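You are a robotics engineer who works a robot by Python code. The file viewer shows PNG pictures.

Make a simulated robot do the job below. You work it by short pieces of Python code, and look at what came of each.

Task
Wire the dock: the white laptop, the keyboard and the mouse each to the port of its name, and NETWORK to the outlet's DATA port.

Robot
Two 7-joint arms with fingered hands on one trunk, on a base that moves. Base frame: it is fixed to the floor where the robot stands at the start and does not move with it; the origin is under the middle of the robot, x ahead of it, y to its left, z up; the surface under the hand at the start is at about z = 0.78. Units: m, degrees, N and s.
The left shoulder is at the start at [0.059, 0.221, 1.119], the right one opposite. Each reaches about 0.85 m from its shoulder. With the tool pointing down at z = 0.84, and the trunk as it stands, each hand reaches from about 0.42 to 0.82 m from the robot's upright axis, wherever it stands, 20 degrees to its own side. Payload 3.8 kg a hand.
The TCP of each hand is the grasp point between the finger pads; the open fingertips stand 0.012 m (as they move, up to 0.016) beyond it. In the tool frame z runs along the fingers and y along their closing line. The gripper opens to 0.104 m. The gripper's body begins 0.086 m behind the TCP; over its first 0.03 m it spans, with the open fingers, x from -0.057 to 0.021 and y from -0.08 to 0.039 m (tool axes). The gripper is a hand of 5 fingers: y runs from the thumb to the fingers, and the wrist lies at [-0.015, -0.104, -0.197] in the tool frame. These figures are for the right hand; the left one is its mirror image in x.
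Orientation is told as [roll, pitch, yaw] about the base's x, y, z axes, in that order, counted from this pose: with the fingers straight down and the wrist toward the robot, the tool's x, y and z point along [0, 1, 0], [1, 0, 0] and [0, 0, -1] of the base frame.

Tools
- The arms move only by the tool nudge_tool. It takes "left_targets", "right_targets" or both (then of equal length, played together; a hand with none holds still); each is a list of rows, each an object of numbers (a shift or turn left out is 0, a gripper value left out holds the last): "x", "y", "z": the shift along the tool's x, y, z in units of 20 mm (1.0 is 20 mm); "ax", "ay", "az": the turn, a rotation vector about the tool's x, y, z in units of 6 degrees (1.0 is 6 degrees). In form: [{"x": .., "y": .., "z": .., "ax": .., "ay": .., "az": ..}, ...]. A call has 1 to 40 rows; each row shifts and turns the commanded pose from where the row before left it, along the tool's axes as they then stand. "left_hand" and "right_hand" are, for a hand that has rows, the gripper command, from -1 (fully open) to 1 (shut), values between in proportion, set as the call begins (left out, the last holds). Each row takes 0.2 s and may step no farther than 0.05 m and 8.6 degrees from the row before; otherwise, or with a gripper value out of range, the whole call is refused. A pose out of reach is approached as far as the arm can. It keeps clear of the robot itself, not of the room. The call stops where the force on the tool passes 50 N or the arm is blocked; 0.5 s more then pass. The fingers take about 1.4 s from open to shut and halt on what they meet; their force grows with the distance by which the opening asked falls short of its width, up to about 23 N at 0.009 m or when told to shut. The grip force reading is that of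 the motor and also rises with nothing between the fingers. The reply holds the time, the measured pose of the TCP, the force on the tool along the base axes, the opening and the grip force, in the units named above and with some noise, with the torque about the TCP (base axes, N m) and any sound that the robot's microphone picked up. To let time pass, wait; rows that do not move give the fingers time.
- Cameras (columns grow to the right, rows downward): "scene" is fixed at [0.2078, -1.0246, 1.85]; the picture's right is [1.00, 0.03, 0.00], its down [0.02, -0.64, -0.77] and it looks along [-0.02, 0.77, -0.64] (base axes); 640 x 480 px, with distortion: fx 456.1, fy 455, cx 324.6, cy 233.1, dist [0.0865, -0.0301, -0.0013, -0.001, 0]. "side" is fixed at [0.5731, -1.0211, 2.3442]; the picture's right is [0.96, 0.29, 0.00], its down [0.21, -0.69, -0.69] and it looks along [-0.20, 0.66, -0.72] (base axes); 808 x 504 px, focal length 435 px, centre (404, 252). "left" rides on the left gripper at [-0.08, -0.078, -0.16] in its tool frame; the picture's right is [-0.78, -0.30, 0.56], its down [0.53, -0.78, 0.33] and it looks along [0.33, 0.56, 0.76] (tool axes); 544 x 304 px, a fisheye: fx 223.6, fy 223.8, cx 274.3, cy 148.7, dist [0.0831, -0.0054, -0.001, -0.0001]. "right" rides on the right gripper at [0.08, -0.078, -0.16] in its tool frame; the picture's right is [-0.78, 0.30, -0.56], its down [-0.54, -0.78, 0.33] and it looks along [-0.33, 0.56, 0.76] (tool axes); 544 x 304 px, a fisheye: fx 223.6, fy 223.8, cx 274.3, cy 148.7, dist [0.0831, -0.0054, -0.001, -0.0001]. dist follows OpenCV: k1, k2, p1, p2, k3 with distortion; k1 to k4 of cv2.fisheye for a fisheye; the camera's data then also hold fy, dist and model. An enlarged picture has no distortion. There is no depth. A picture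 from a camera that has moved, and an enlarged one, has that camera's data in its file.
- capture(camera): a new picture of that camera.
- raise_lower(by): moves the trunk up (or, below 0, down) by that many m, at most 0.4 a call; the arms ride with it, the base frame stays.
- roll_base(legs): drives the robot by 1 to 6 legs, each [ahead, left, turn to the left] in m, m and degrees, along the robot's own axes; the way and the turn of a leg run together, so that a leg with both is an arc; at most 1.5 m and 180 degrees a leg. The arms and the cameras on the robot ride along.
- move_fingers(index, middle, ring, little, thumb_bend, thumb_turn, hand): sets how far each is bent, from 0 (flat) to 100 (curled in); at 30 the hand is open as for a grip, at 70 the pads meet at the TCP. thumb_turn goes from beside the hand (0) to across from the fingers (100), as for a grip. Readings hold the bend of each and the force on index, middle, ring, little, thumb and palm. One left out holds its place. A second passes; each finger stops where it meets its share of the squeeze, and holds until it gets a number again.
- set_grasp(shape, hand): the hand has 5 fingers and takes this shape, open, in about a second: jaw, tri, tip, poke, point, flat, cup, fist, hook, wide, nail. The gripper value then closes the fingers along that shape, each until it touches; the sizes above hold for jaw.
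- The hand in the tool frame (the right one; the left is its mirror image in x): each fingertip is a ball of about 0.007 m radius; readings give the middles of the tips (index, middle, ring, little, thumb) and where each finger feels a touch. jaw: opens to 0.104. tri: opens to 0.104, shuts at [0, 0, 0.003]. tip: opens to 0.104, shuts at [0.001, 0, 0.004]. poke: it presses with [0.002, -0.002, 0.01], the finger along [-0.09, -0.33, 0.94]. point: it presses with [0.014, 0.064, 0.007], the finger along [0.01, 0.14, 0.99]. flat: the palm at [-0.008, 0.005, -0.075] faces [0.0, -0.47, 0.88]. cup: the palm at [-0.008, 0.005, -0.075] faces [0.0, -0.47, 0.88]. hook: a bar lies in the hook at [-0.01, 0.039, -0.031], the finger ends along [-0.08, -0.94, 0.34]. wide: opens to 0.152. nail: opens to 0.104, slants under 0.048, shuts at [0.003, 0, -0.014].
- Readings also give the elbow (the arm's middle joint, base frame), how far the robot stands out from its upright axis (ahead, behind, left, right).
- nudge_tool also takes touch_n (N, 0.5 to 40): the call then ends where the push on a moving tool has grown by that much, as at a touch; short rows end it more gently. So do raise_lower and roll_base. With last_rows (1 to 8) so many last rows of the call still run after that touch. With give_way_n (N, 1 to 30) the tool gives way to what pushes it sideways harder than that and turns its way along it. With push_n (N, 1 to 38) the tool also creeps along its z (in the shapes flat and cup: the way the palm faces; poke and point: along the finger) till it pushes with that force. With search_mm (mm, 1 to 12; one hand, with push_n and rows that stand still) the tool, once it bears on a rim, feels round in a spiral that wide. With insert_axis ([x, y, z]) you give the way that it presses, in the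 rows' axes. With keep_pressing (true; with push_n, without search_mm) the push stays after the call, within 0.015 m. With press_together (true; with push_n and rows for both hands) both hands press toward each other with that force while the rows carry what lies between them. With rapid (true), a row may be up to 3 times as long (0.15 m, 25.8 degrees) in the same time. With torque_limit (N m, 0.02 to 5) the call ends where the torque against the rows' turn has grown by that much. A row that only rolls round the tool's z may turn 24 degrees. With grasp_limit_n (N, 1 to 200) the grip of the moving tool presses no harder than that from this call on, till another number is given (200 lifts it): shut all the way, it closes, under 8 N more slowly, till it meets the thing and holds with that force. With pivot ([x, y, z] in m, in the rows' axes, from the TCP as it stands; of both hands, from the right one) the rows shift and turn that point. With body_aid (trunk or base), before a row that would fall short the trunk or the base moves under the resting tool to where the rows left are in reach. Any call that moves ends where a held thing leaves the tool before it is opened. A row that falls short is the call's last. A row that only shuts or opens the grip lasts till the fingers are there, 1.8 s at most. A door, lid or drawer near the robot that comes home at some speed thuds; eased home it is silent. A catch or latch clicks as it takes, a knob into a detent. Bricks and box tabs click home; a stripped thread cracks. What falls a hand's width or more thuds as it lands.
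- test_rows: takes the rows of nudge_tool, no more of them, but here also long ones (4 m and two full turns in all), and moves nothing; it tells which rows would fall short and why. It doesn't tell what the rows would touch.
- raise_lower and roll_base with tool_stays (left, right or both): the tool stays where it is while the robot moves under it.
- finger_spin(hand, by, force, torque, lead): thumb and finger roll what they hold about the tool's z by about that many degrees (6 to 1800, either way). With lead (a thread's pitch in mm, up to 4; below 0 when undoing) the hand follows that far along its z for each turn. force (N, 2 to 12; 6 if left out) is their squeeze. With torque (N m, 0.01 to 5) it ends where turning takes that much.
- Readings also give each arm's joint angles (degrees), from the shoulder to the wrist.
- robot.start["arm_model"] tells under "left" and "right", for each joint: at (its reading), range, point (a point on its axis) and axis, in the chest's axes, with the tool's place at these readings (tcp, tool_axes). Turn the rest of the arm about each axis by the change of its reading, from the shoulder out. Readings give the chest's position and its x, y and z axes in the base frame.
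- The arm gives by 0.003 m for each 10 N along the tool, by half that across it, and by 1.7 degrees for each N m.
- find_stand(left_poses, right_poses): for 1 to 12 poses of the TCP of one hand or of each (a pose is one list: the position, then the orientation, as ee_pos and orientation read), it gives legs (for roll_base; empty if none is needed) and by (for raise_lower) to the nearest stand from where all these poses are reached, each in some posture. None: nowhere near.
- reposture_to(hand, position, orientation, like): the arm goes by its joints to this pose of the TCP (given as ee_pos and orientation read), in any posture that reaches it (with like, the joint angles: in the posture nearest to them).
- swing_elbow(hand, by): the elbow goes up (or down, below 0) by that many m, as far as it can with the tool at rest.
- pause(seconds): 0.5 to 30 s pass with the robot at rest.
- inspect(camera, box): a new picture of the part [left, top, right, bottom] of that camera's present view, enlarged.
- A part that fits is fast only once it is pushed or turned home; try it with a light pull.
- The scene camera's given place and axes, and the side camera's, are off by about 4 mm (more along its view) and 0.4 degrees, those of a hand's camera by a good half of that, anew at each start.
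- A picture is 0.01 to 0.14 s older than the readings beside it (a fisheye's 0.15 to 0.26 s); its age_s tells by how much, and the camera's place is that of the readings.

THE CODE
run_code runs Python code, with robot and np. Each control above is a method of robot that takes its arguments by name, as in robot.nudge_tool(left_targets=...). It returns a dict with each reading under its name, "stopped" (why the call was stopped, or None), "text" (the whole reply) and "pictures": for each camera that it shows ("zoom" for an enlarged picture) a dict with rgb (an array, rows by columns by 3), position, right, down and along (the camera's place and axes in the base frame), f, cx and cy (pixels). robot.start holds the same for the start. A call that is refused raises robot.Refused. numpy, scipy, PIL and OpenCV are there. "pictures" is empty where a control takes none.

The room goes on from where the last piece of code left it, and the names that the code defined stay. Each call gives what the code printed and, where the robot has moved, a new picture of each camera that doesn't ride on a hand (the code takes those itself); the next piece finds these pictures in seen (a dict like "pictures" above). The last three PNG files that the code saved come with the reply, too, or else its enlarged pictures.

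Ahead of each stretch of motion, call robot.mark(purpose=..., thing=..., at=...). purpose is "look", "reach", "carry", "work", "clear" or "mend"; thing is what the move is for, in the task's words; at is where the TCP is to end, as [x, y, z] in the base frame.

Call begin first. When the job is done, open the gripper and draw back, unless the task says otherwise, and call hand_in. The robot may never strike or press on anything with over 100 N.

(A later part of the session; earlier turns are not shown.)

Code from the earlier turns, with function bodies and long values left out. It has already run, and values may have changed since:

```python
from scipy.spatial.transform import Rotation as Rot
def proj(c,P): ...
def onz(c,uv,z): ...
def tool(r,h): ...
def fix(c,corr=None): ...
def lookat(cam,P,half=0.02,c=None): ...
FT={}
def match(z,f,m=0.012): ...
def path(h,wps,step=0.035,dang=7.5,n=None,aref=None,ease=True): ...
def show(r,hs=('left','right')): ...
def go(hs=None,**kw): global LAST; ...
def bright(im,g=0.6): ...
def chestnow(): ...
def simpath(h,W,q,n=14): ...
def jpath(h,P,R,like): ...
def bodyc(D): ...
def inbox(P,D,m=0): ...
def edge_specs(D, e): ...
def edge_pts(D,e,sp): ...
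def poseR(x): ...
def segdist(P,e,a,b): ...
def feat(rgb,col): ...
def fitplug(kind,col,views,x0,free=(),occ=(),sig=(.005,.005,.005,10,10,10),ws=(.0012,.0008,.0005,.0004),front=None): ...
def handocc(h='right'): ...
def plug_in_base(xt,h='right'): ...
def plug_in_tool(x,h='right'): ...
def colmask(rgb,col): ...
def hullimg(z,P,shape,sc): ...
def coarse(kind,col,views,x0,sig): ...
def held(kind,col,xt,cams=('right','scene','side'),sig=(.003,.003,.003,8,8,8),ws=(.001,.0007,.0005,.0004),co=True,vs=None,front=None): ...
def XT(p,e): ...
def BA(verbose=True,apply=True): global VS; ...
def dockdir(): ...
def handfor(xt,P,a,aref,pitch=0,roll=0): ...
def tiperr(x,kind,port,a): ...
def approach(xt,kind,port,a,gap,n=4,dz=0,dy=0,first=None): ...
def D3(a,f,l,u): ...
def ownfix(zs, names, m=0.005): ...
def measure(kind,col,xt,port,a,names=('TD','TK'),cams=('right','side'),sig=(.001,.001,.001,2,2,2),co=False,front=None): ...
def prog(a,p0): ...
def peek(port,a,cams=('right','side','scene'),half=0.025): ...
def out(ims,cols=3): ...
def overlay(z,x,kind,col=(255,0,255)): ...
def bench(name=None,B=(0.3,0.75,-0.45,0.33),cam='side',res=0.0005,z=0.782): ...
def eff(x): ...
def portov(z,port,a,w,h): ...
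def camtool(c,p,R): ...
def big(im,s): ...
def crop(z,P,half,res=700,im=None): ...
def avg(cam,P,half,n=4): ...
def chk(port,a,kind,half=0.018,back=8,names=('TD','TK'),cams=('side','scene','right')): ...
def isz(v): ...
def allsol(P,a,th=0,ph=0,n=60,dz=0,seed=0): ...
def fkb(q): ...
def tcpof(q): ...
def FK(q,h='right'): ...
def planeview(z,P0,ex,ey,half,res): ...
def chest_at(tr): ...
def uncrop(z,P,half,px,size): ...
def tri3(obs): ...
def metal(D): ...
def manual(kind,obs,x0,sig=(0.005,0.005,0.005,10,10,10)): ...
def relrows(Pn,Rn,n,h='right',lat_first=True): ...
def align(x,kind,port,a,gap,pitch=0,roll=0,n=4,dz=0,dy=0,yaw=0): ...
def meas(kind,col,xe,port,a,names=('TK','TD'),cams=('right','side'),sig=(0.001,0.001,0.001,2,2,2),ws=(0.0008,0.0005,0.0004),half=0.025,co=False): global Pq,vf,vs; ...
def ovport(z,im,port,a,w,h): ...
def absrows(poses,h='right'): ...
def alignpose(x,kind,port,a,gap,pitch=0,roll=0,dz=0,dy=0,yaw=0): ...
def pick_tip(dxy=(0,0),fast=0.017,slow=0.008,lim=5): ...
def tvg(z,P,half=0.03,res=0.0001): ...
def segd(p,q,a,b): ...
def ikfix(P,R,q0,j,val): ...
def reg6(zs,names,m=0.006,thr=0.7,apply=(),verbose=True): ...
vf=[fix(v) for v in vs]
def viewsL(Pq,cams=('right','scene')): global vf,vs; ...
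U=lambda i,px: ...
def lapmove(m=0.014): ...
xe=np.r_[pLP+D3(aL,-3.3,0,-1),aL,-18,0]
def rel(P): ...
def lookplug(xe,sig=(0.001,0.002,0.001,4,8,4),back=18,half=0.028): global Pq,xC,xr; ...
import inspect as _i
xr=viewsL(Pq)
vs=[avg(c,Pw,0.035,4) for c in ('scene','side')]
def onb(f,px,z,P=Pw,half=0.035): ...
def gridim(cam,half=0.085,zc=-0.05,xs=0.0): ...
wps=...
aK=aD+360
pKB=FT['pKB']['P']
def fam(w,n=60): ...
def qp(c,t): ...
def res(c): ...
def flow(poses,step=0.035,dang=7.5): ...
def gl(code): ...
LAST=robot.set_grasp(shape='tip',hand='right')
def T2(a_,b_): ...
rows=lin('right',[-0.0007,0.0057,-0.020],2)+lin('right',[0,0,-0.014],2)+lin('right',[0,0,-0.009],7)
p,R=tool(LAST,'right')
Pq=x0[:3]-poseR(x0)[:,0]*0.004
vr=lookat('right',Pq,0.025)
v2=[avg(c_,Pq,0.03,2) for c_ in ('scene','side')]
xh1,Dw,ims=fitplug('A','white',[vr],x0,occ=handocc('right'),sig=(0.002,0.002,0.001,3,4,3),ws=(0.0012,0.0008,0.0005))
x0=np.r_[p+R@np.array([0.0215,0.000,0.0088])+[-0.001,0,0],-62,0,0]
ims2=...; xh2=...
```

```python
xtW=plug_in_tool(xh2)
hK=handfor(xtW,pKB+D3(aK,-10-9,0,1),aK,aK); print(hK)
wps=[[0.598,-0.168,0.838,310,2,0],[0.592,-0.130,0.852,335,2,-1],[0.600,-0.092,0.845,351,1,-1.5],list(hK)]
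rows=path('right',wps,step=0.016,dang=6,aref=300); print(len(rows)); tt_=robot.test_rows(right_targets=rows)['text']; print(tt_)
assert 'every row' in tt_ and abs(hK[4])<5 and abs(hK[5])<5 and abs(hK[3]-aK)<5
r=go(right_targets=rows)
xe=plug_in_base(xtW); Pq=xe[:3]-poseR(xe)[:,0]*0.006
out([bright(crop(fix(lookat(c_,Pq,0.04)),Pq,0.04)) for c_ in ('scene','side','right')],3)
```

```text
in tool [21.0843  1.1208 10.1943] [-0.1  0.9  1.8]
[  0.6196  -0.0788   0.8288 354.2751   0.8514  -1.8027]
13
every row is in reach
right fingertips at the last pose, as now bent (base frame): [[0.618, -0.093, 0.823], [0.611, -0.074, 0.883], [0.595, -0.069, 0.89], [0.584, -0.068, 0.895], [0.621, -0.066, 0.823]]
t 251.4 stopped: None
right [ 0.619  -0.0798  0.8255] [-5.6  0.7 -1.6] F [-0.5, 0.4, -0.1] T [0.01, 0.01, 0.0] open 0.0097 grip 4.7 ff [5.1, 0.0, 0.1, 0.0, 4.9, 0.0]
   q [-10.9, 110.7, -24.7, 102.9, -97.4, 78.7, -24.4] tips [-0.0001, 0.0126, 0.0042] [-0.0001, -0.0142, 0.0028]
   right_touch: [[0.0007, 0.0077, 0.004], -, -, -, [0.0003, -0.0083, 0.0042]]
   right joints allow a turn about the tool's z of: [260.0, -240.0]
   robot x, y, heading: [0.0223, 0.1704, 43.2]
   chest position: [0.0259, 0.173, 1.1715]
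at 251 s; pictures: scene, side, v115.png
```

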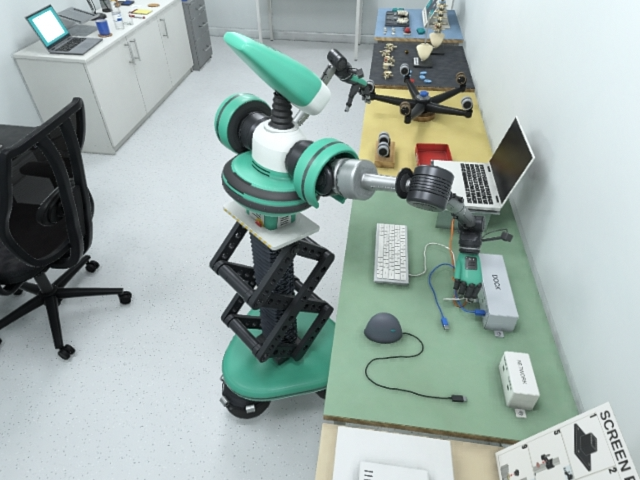

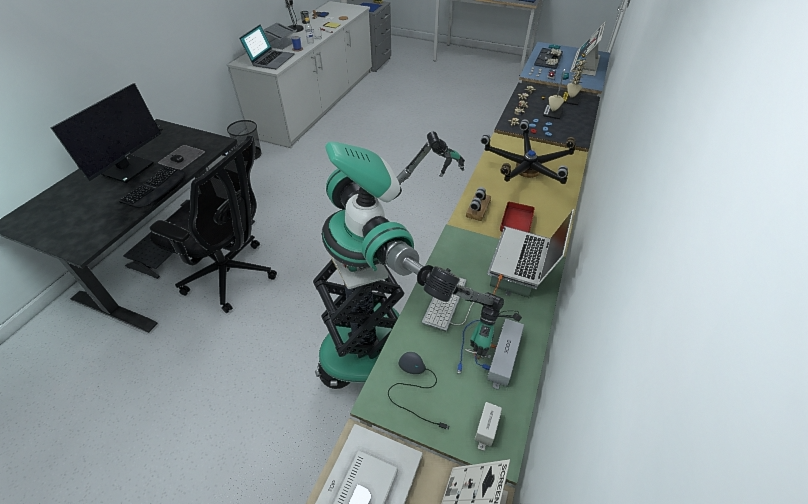

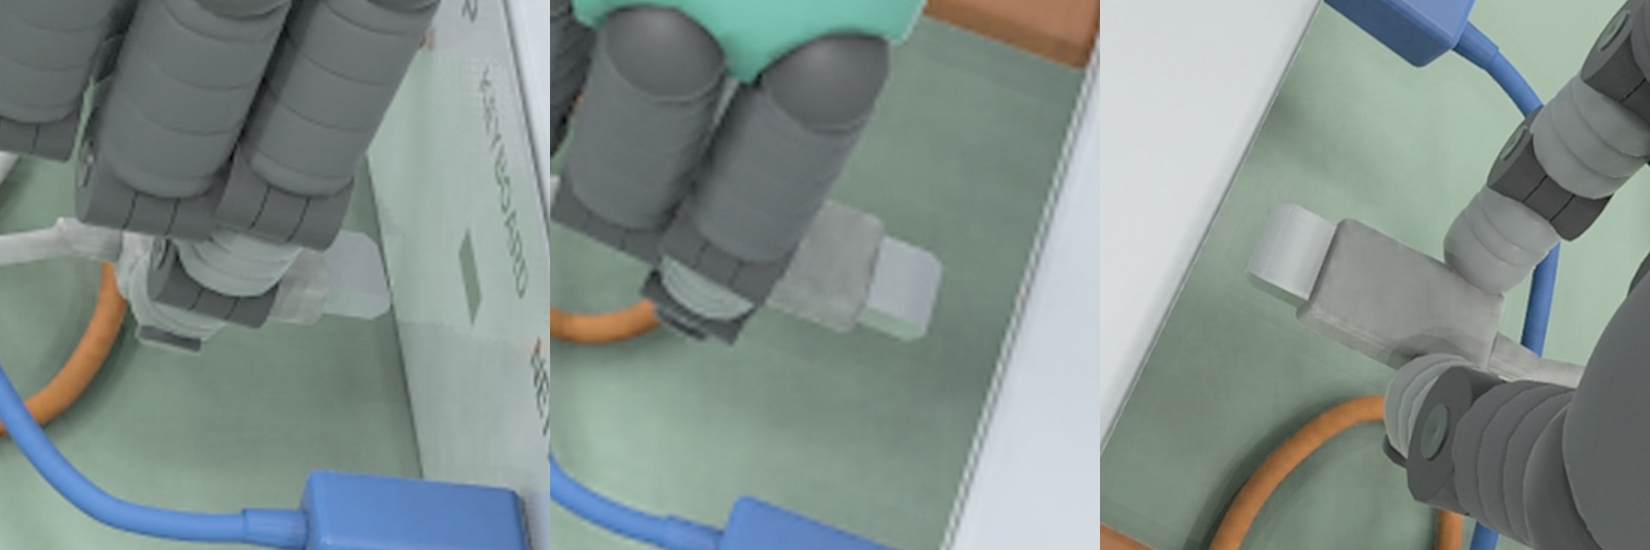

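```python
def meas3(kind,col,x0,port,a,names,cams=('right','side','scene'),sig=(0.0015,0.0015,0.0015,3,4,3),ws=(0.0012,0.0008,0.0005,0.0004),half=0.025,new=True):
    global vs,vf,Pq
    if new:
        Pq=x0[:3].copy(); vs=[lookat(c_,Pq,0.025) if c_=='right' else avg(c_,Pq,0.028,3) for c_ in cams]
        if names and cams[0]=='right': ownfix([vs[0]]+[lookat('right',FT[n_]['P'],0.02) for n_ in names],names)
        vf=[fix(v) for v in vs]
    x,_,_=fitplug(kind,col,vs,x0,occ=handocc('right'),sig=sig,ws=ws)
    tiperr(x,kind,port,a); w_,h_={'A':(13.4,5.9),'N':(13.1,9.4),'C':(9.7,3.8)}[kind]
    out([bright(crop(vf[i],Pq,half,im=ovport(vs[i],overlay(vs[i],x,kind),port,a,w_,h_))) for i in range(len(vs))]+[bright(crop(vf[i],Pq,half)) for i in range(len(vs))],len(vs))
    return x
xK=meas3('A','white',xe,'pKB',aK,('TK','TD'))
```

```text
plug [ 0.6391 -0.0819  0.8164] yaw,pitch,roll [-4.5  5.9  0.9] sd [0.09 0.07 0.13] [0.6 0.8 1.3] n [16, 45, 6] med 0.22 {}
tip: along -10.65  left 0.57  up -2.63 | yaw 1.4 pitch(down+) 5.9 roll 0.9
at 251 s; pictures: v116.png
```

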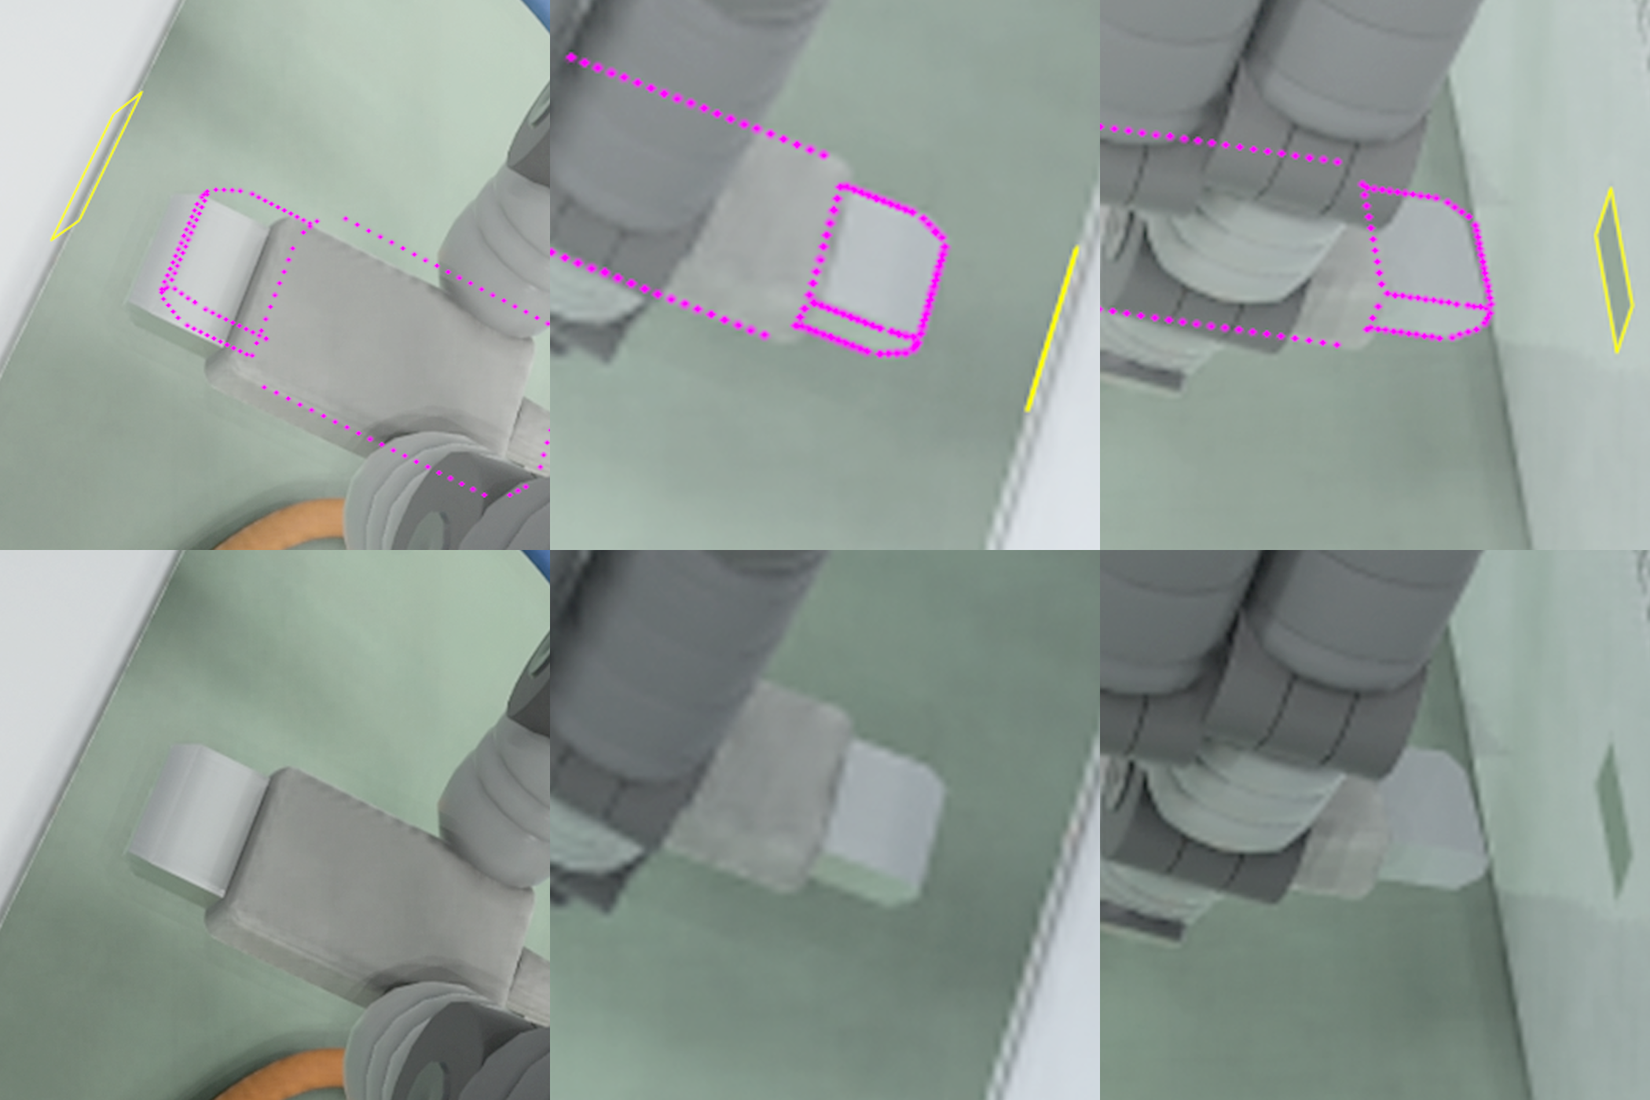

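```python
zt=[lookat('right',FT[n_]['P'],0.03) for n_ in ('TK','TD')]
print([z_ is None for z_ in zt])
vr=lookat('right',Pq,0.025)
print(ownfix([vr]+[z_ for z_ in zt if z_ is not None],('TK','TD')))
print({k:(np.shape(v) if k=='rgb' else v) for k,v in vr.items()})
print({k:(np.shape(v) if k=='rgb' else v) for k,v in vs[0].items()})
out([bright(crop(fix(z_),FT[n_]['P'],0.03)) for z_,n_ in zip(zt,('TK','TD')) if z_ is not None],2)
```

```text
[False, False]
[0. 0. 0.]
{'position': array([ 0.7068, -0.0041,  0.9823]), 'right': array([-0.8071, -0.2002,  0.5555]), 'down': array([-0.4522,  0.8146, -0.3633]), 'along': array([-0.3797, -0.5444, -0.7479]), 'f': 1400.1, 'cx': 442.8, 'cy': 74.9, 'age_s': 0.234, 'rgb': (544, 544, 3), 'cam': 'right'}
{'position': array([ 0.7068, -0.0041,  0.9823]), 'right': array([-0.8071, -0.2002,  0.5555]), 'down': array([-0.4522,  0.8146, -0.3633]), 'along': array([-0.3797, -0.5444, -0.7479]), 'f': 1400.1, 'cx': 442.8, 'cy': 74.9, 'age_s': 0.234, 'rgb': (544, 544, 3), 'cam': 'right'}
at 251 s; pictures: v117.png
```

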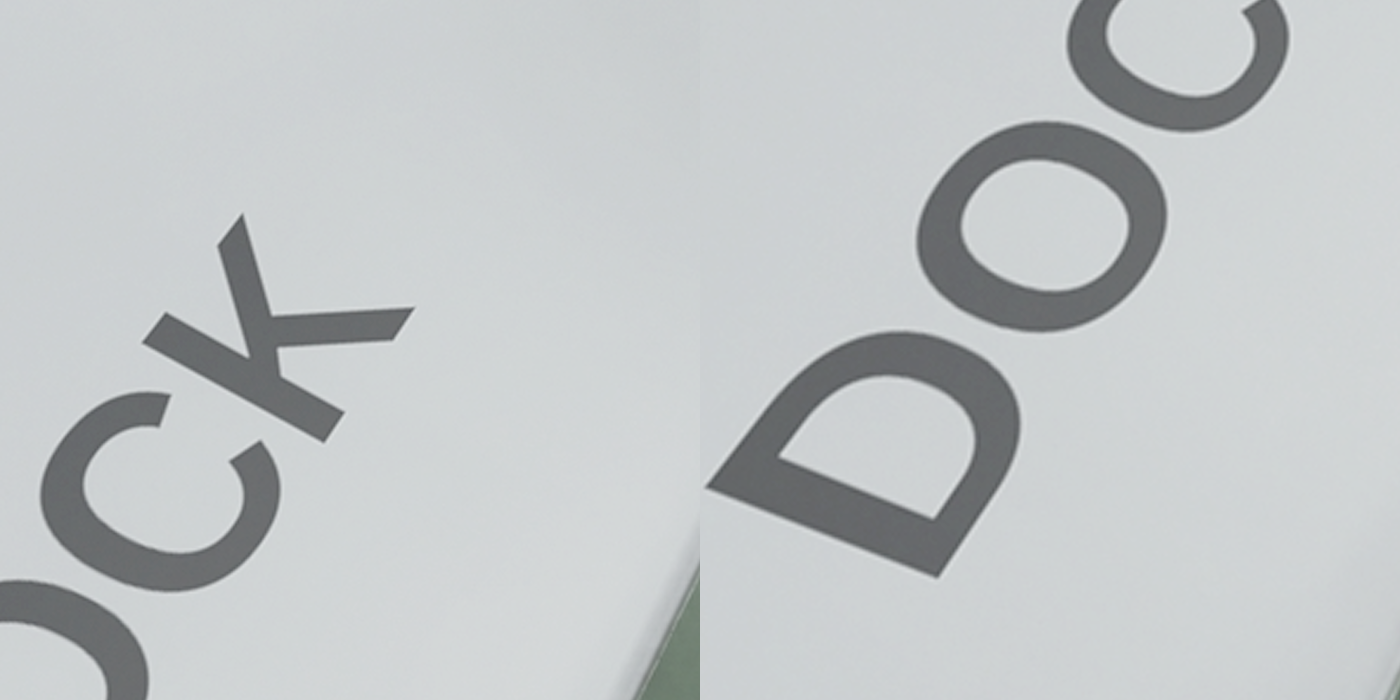

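```python
rr=robot.capture(camera='right'); print({k:rr[k] for k in rr if k.startswith('right_ee') or k.startswith('right_or') or k=='time_s'}); print(rr['text'][:300])
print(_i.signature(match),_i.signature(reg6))
for z_,n_ in zip(zt,('TK','TD')):
    print(n_,{k:(np.shape(v) if np.size(v)>6 else v) for k,v in FT[n_].items()})
    for m_ in (0.005,0.012):
        try:
            mm=match(z_,FT[n_],m_); print(m_,mm[:2],proj(fix(z_),FT[n_]['P']), np.array(onz(fix(z_),mm[0],0.8501)).ravel()-FT[n_]['P'])
        except Exception as e: print(m_,'ERR',e)
```

```text
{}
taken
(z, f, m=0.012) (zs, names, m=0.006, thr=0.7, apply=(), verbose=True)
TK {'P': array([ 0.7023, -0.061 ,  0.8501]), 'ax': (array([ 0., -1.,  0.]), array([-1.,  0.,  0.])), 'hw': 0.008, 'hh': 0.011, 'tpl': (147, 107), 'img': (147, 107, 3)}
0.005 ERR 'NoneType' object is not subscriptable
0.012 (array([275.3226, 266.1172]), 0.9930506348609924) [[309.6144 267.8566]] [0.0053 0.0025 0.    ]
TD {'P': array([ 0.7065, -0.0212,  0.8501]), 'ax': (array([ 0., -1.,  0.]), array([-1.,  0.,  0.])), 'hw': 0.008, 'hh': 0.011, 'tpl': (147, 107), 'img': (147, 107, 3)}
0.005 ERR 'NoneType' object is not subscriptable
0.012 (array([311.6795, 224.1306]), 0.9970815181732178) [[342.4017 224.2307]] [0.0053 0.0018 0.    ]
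at 251 s; pictures: none, as the robot has not moved
```

```python
def regdock(zs_apply,names):
    zt=[z_ for z_ in (lookat('right',FT[n_]['P'],0.03) for n_ in names) if z_ is not None]
    return reg6(zt,names,m=0.011,apply=zs_apply)
def meas3(kind,col,x0,port,a,names,cams=('right','side','scene'),sig=(0.0015,0.0015,0.0015,3,4,3),ws=(0.0012,0.0008,0.0005,0.0004),half=0.025,new=True):
    global vs,vf,Pq,xr
    if new:
        Pq=x0[:3].copy(); vs=[lookat(c_,Pq,0.025) if c_=='right' else avg(c_,Pq,0.028,3) for c_ in cams]
        if names and cams[0]=='right': xr=regdock([vs[0]],names)
        vf=[fix(v) for v in vs]
    x,_,_=fitplug(kind,col,vs,x0,occ=handocc('right'),sig=sig,ws=ws)
    tiperr(x,kind,port,a); w_,h_={'A':(13.4,5.9),'N':(13.1,9.4),'C':(9.7,3.8)}[kind]
    out([bright(crop(vf[i],Pq,half,im=ovport(vs[i],overlay(vs[i],x,kind),port,a,w_,h_))) for i in range(len(vs))]+[bright(crop(vf[i],Pq,half)) for i in range(len(vs))],len(vs))
    return x
xK=meas3('A','white',xK,'pKB',aK,('TK','TD'),ws=(0.002,0.0012,0.0008,0.0005,0.0004))
```

```text
reg ['TK', 'TD', 'TK', 'TD'] shift [-4.99 -1.2   1.93] rot [-0.15  0.14 -0.01] res [-0.   -0.04 -0.01  0.01  0.02  0.    0.01  0.01]
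plug [ 0.6389 -0.0821  0.8171] yaw,pitch,roll [-2.9  6.2 -1.6] sd [0.1  0.06 0.11] [0.6 1.  0.9] n [36, 46, 7] med 0.24 {}
tip: along -10.76  left 0.53  up -1.91 | yaw 2.9 pitch(down+) 6.2 roll -1.6
at 251 s; pictures: v118.png
```

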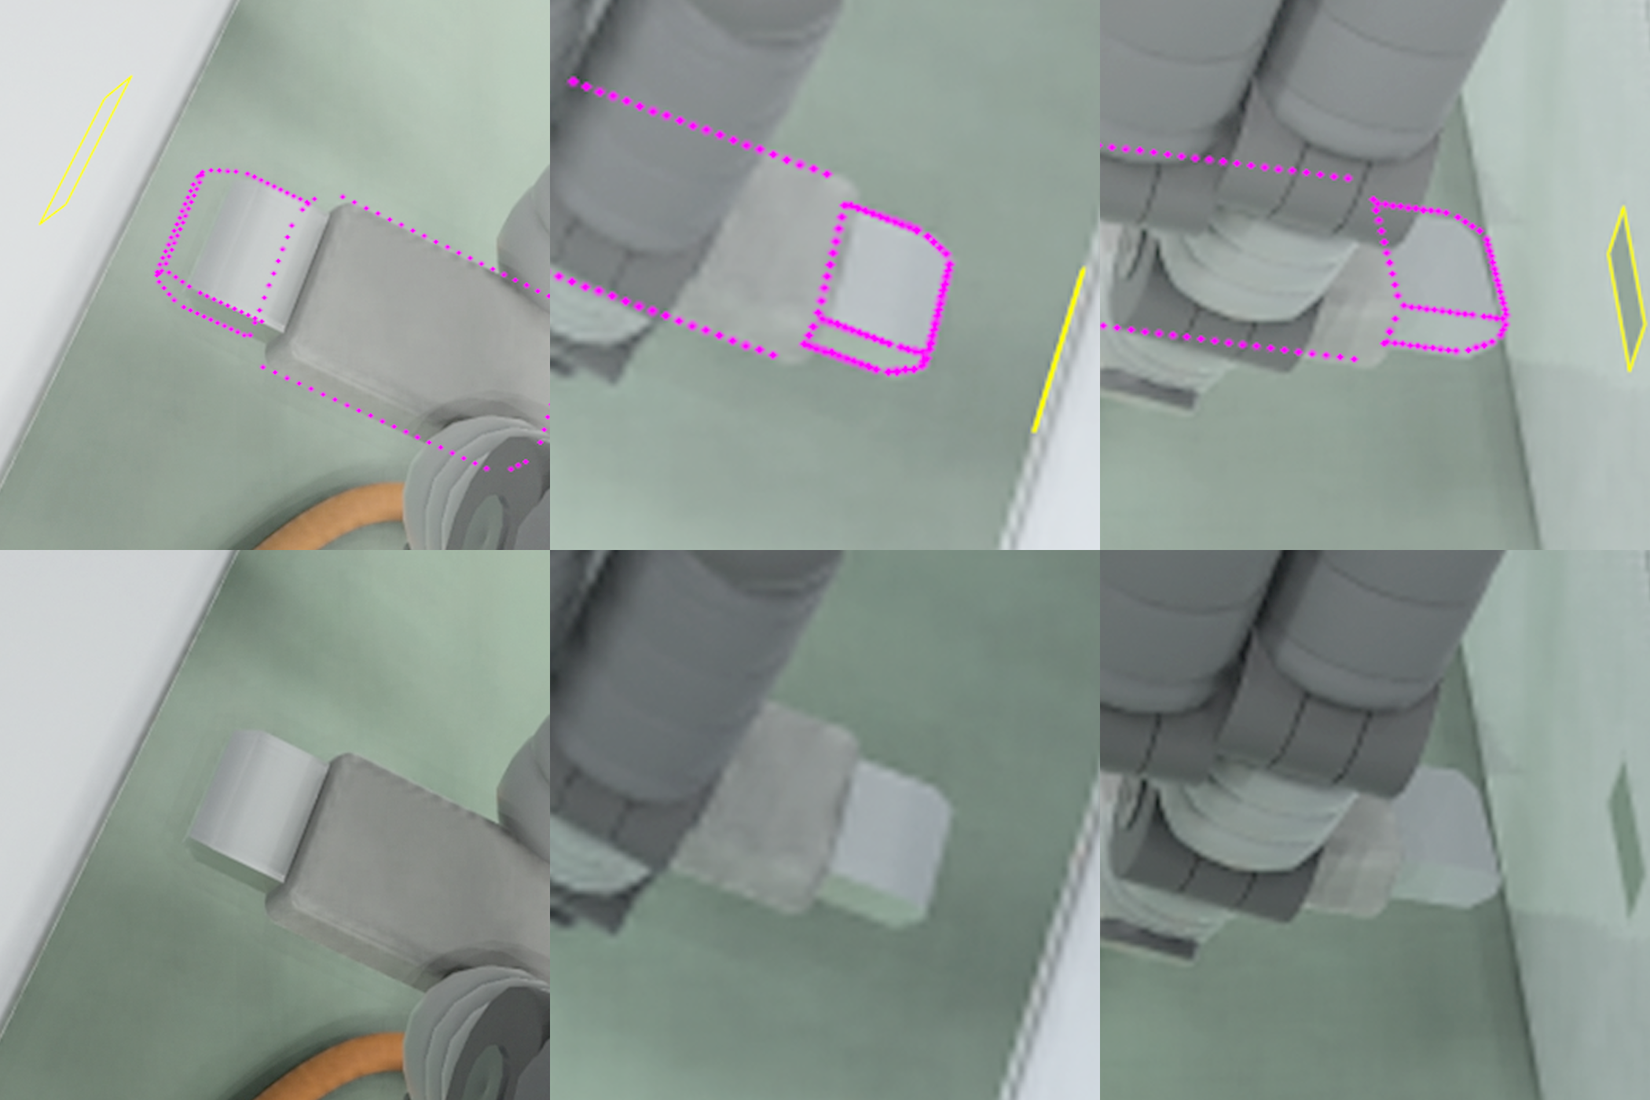

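```python
LAST=robot.pause(seconds=0.5); show(LAST,['right'])
xK=meas3('A','white',xK,'pKB',aK,('TK','TD'),ws=(0.002,0.0012,0.0008,0.0005,0.0004))
```

```text
t 251.9 stopped: None
right [ 0.6189 -0.0796  0.8259] [-5.8  0.9 -1.8] F [0.9, -0.4, 1.3] T [0.02, 0.04, 0.04] open 0.0097 grip 5.1 ff [5.2, 0.0, 0.1, 0.0, 4.8, 0.0]
   q [-10.7, 110.8, -24.9, 103.0, -97.4, 78.6, -24.3] tips [-0.0001, 0.0126, 0.0042] [-0.0001, -0.0142, 0.0028]
   left_mean force: [-0.25, -0.34, 0.27]
   right_mean force: [-0.2, -0.04, -0.17]
   right_touch: [[-0.0004, 0.0084, 0.0035], -, -, -, [0.0001, -0.0083, 0.0043]]
   robot x, y, heading: [0.0223, 0.1705, 43.2]
   chest position: [0.0258, 0.173, 1.1715]
reg ['TK', 'TD', 'TK', 'TD'] shift [-2.2  -0.41  0.35] rot [-0.05  0.11 -0.05] res [-0.   -0.02 -0.01 -0.    0.02  0.02  0.01  0.  ]
plug [ 0.639  -0.0809  0.8157] yaw,pitch,roll [-2.5  5.2 -2.5] sd [0.06 0.06 0.09] [0.4 0.7 0.9] n [59, 45, 8] med 0.26 {}
tip: along -10.80  left 1.88  up -3.18 | yaw 3.4 pitch(down+) 5.2 roll -2.5
at 252 s; pictures: scene, side, v119.png
```

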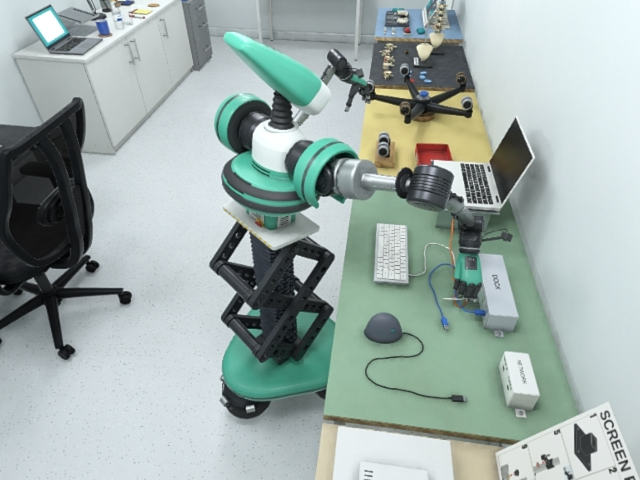

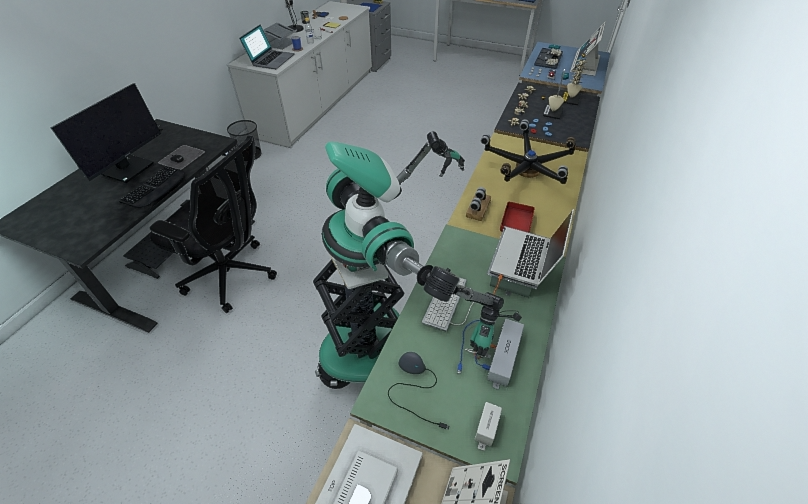

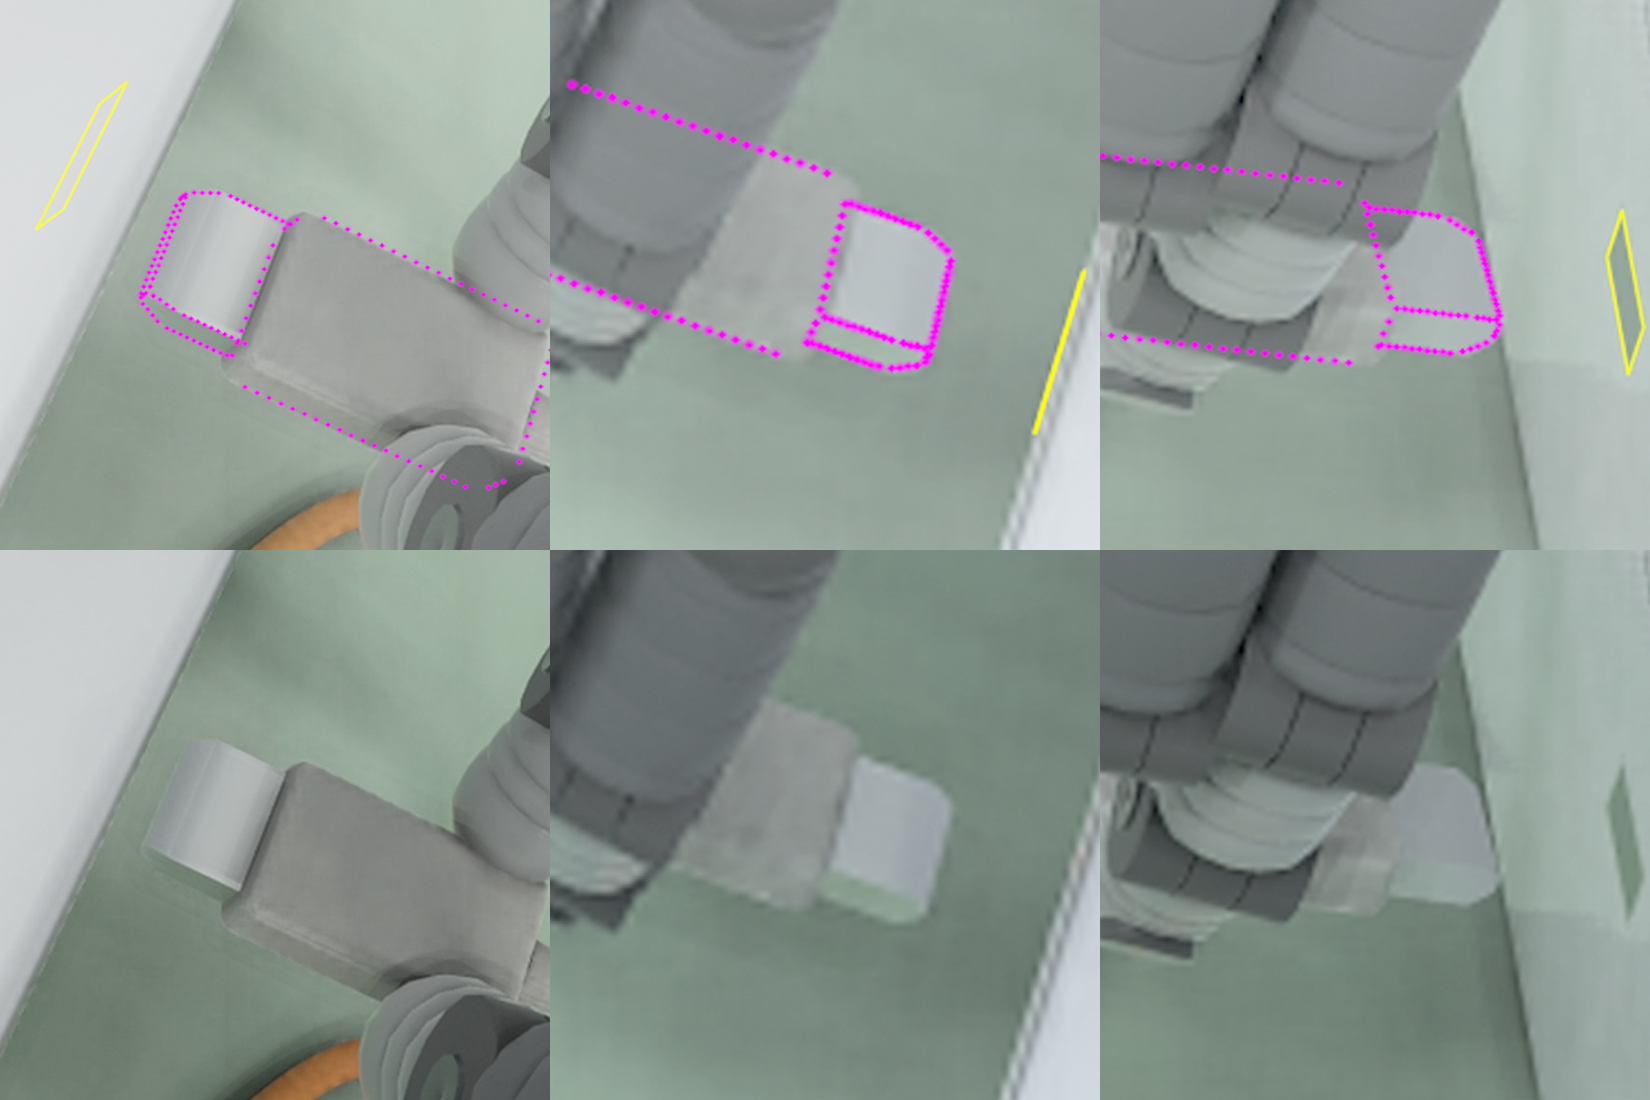

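```python
rows,xe=align(xK,'A','pKB',aK,2.0,pitch=1.0,roll=-0.5,n=4,yaw=0.5)
r=go(right_targets=rows+[{},{}])
xK=meas3('A','white',xe,'pKB',aK,('TK','TD'))
```

```text
t 253.1 stopped: None
right [ 0.6263 -0.0814  0.8273] [-8.7  4.6  0.6] F [0.6, -0.4, -0.2] T [-0.04, -0.02, 0.04] open 0.0097 grip 5.2 ff [5.2, 0.0, 0.0, 0.0, 4.6, 0.0]
   q [-8.3, 111.7, -27.8, 103.4, -97.3, 75.3, -20.2] tips [-0.0001, 0.0126, 0.0042] [-0.0001, -0.0142, 0.0028]
   left_mean force: [-0.54, -0.32, -0.05]
   right_mean force: [0.13, -0.01, -0.21]
   right_touch: [[0.0004, 0.0077, 0.0031], -, -, -, [-0.0004, -0.0083, 0.0053]]
   right joints allow a turn about the tool's z of: [230.0, -80.0]
   robot x, y, heading: [0.0223, 0.1704, 43.2]
   chest position: [0.0258, 0.1729, 1.1715]
reg ['TK', 'TD', 'TK', 'TD'] shift [-1.3   0.23 -0.92] rot [ 0.05  0.09 -0.14] res [-0.01  0.   -0.03 -0.04  0.04  0.04  0.01  0.01]
plug [ 0.6485 -0.0823  0.8181] yaw,pitch,roll [354.3   6.2  -1.2] sd [0.14 0.09 0.17] [0.7 1.4 1.4] n [36, 8, 15] med 0.33 {}
tip: along -1.26  left 0.86  up -0.92 | yaw 0.1 pitch(down+) 6.2 roll -1.2
at 255 s; pictures: scene, side, v120.png
```

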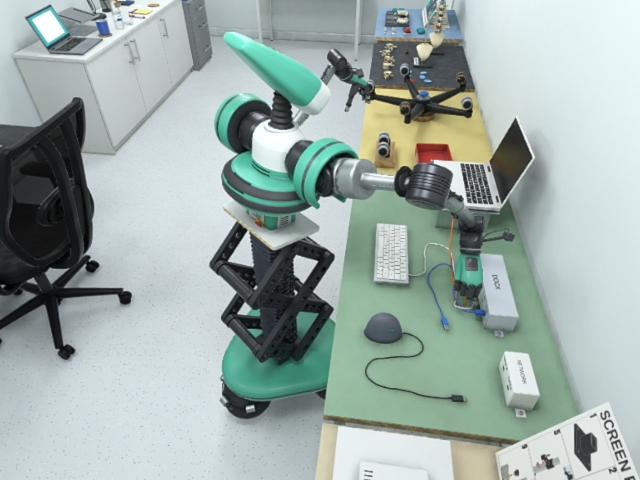

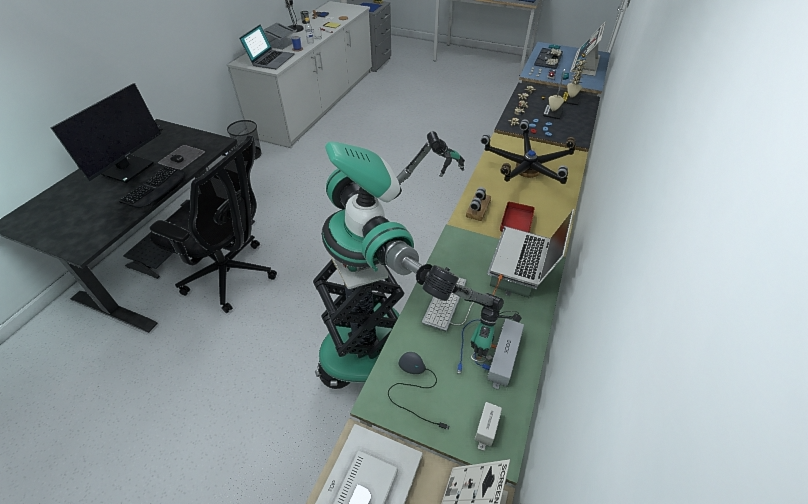

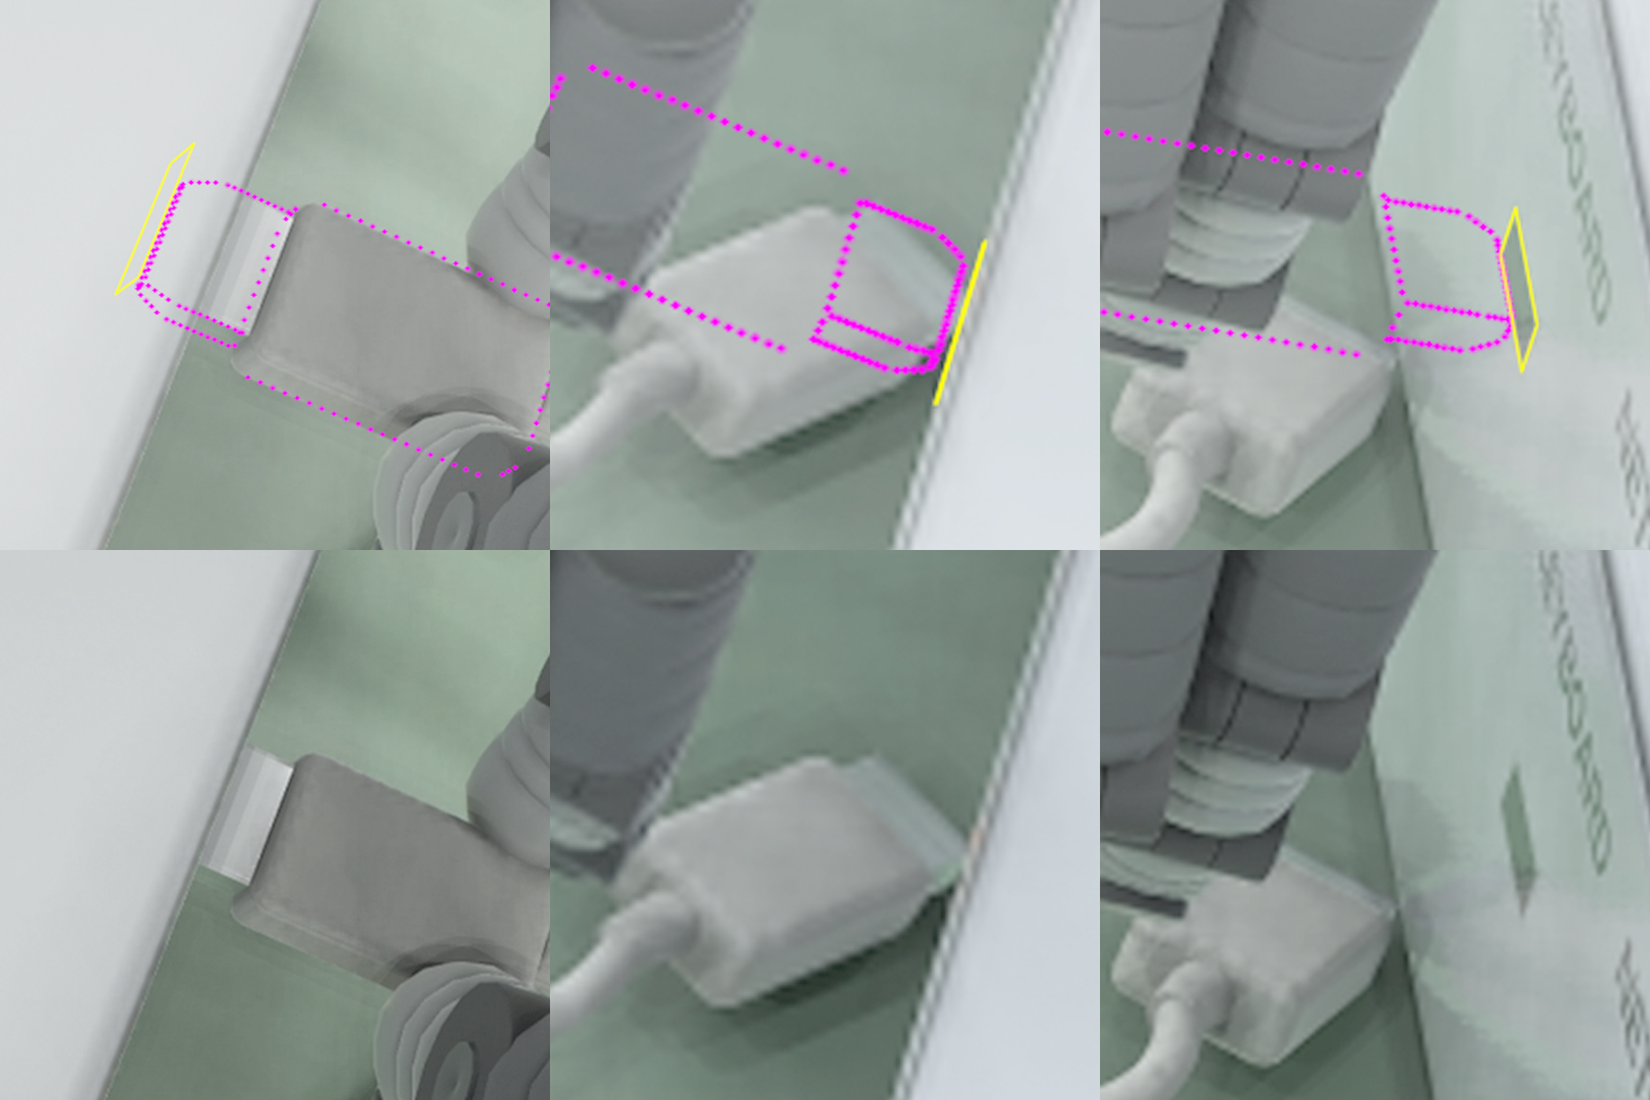

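```python
robot.mark(purpose="mend",thing="keyboard's white plug, slipped from the pinch",at=[0.62,-0.08,0.88])
Pc=np.array([0.635,-0.075,0.79])
out([bright(crop(fix(lookat(c_,Pc,0.05)),Pc,0.05)) for c_ in ('scene','side','right')]+[bright(crop(fix(lookat(c_,Pc-[0.03,0,0],0.1)),Pc-[0.03,0,0],0.1)) for c_ in ('scene','side','right')],3)
```

```text
at 255 s; pictures: v121.png
```

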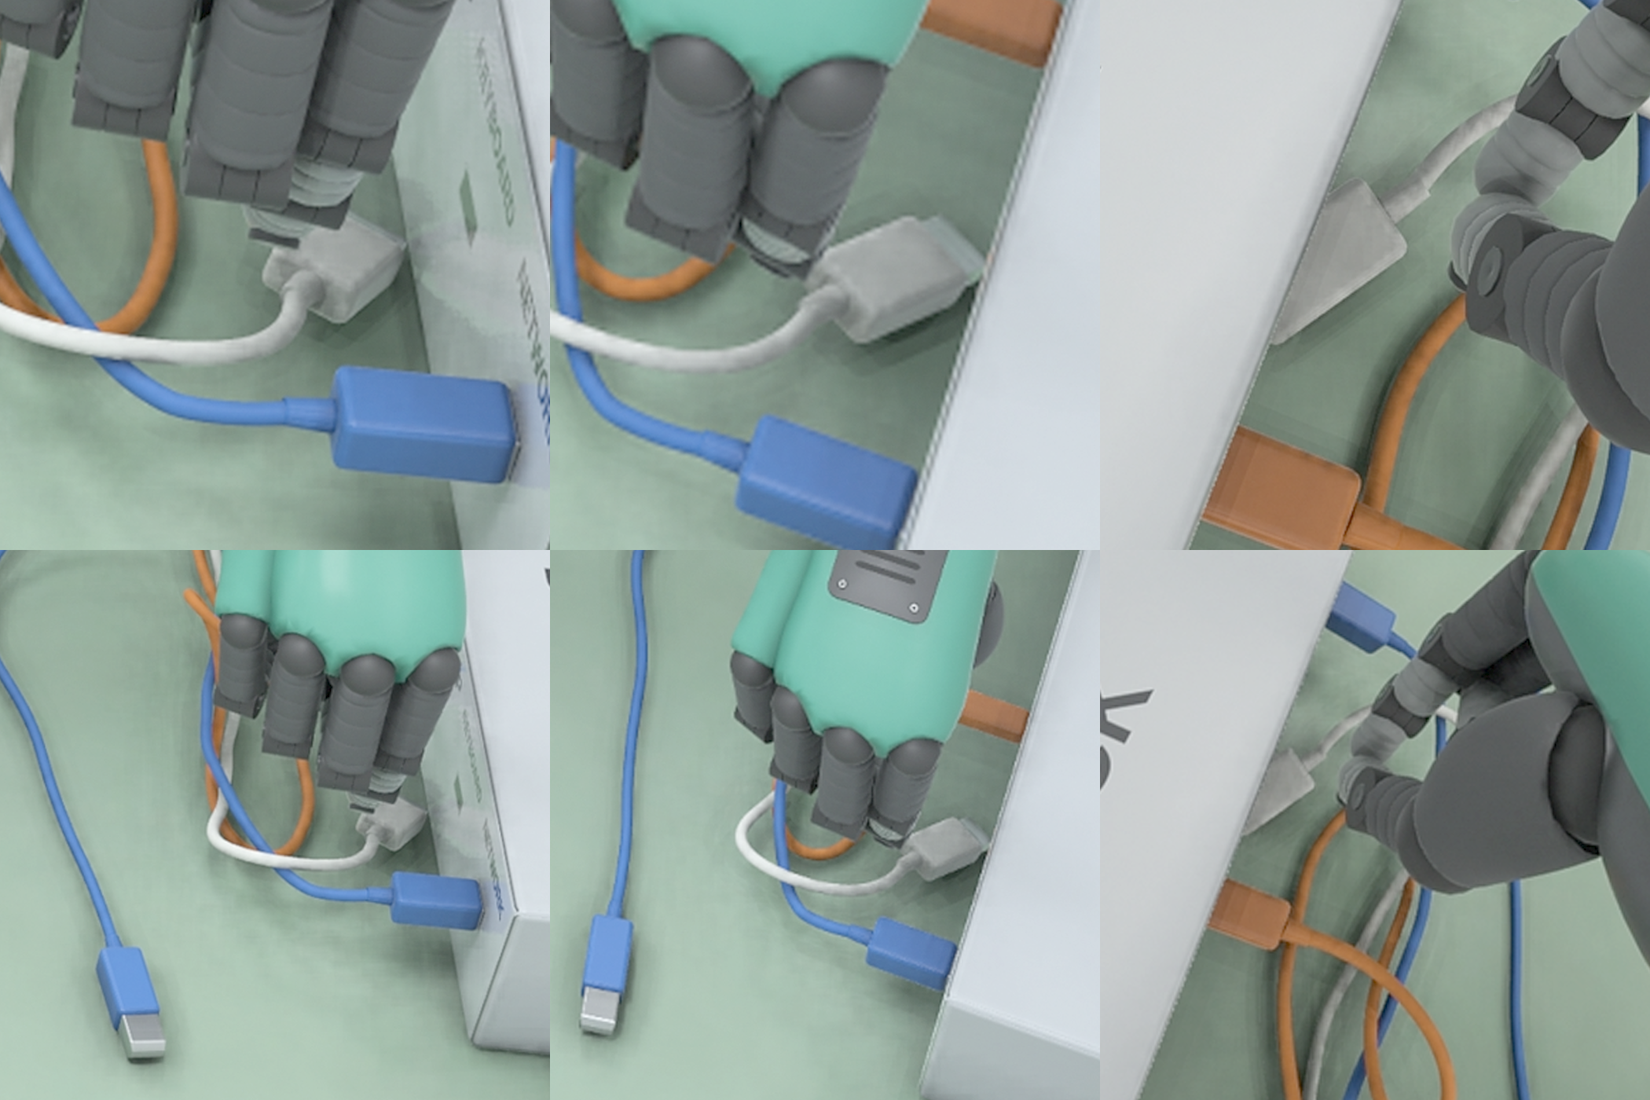

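```python
Pq=np.array([0.645,-0.078,0.793]); vs=[lookat('right',Pq,0.03),avg('side',Pq,0.03,3),avg('scene',Pq,0.03,3)]
xr=regdock([vs[0]],('TK','TD')); vf=[fix(v) for v in vs]
out([bright(crop(f_,Pq,0.028)) for f_ in vf[1:]+vf[:1]],2)
```

```text
reg ['TK', 'TD', 'TK', 'TD'] shift [-1.3   0.23 -0.92] rot [ 0.05  0.09 -0.14] res [-0.01  0.   -0.03 -0.04  0.04  0.04  0.01  0.01]
at 255 s; pictures: v122.png
```

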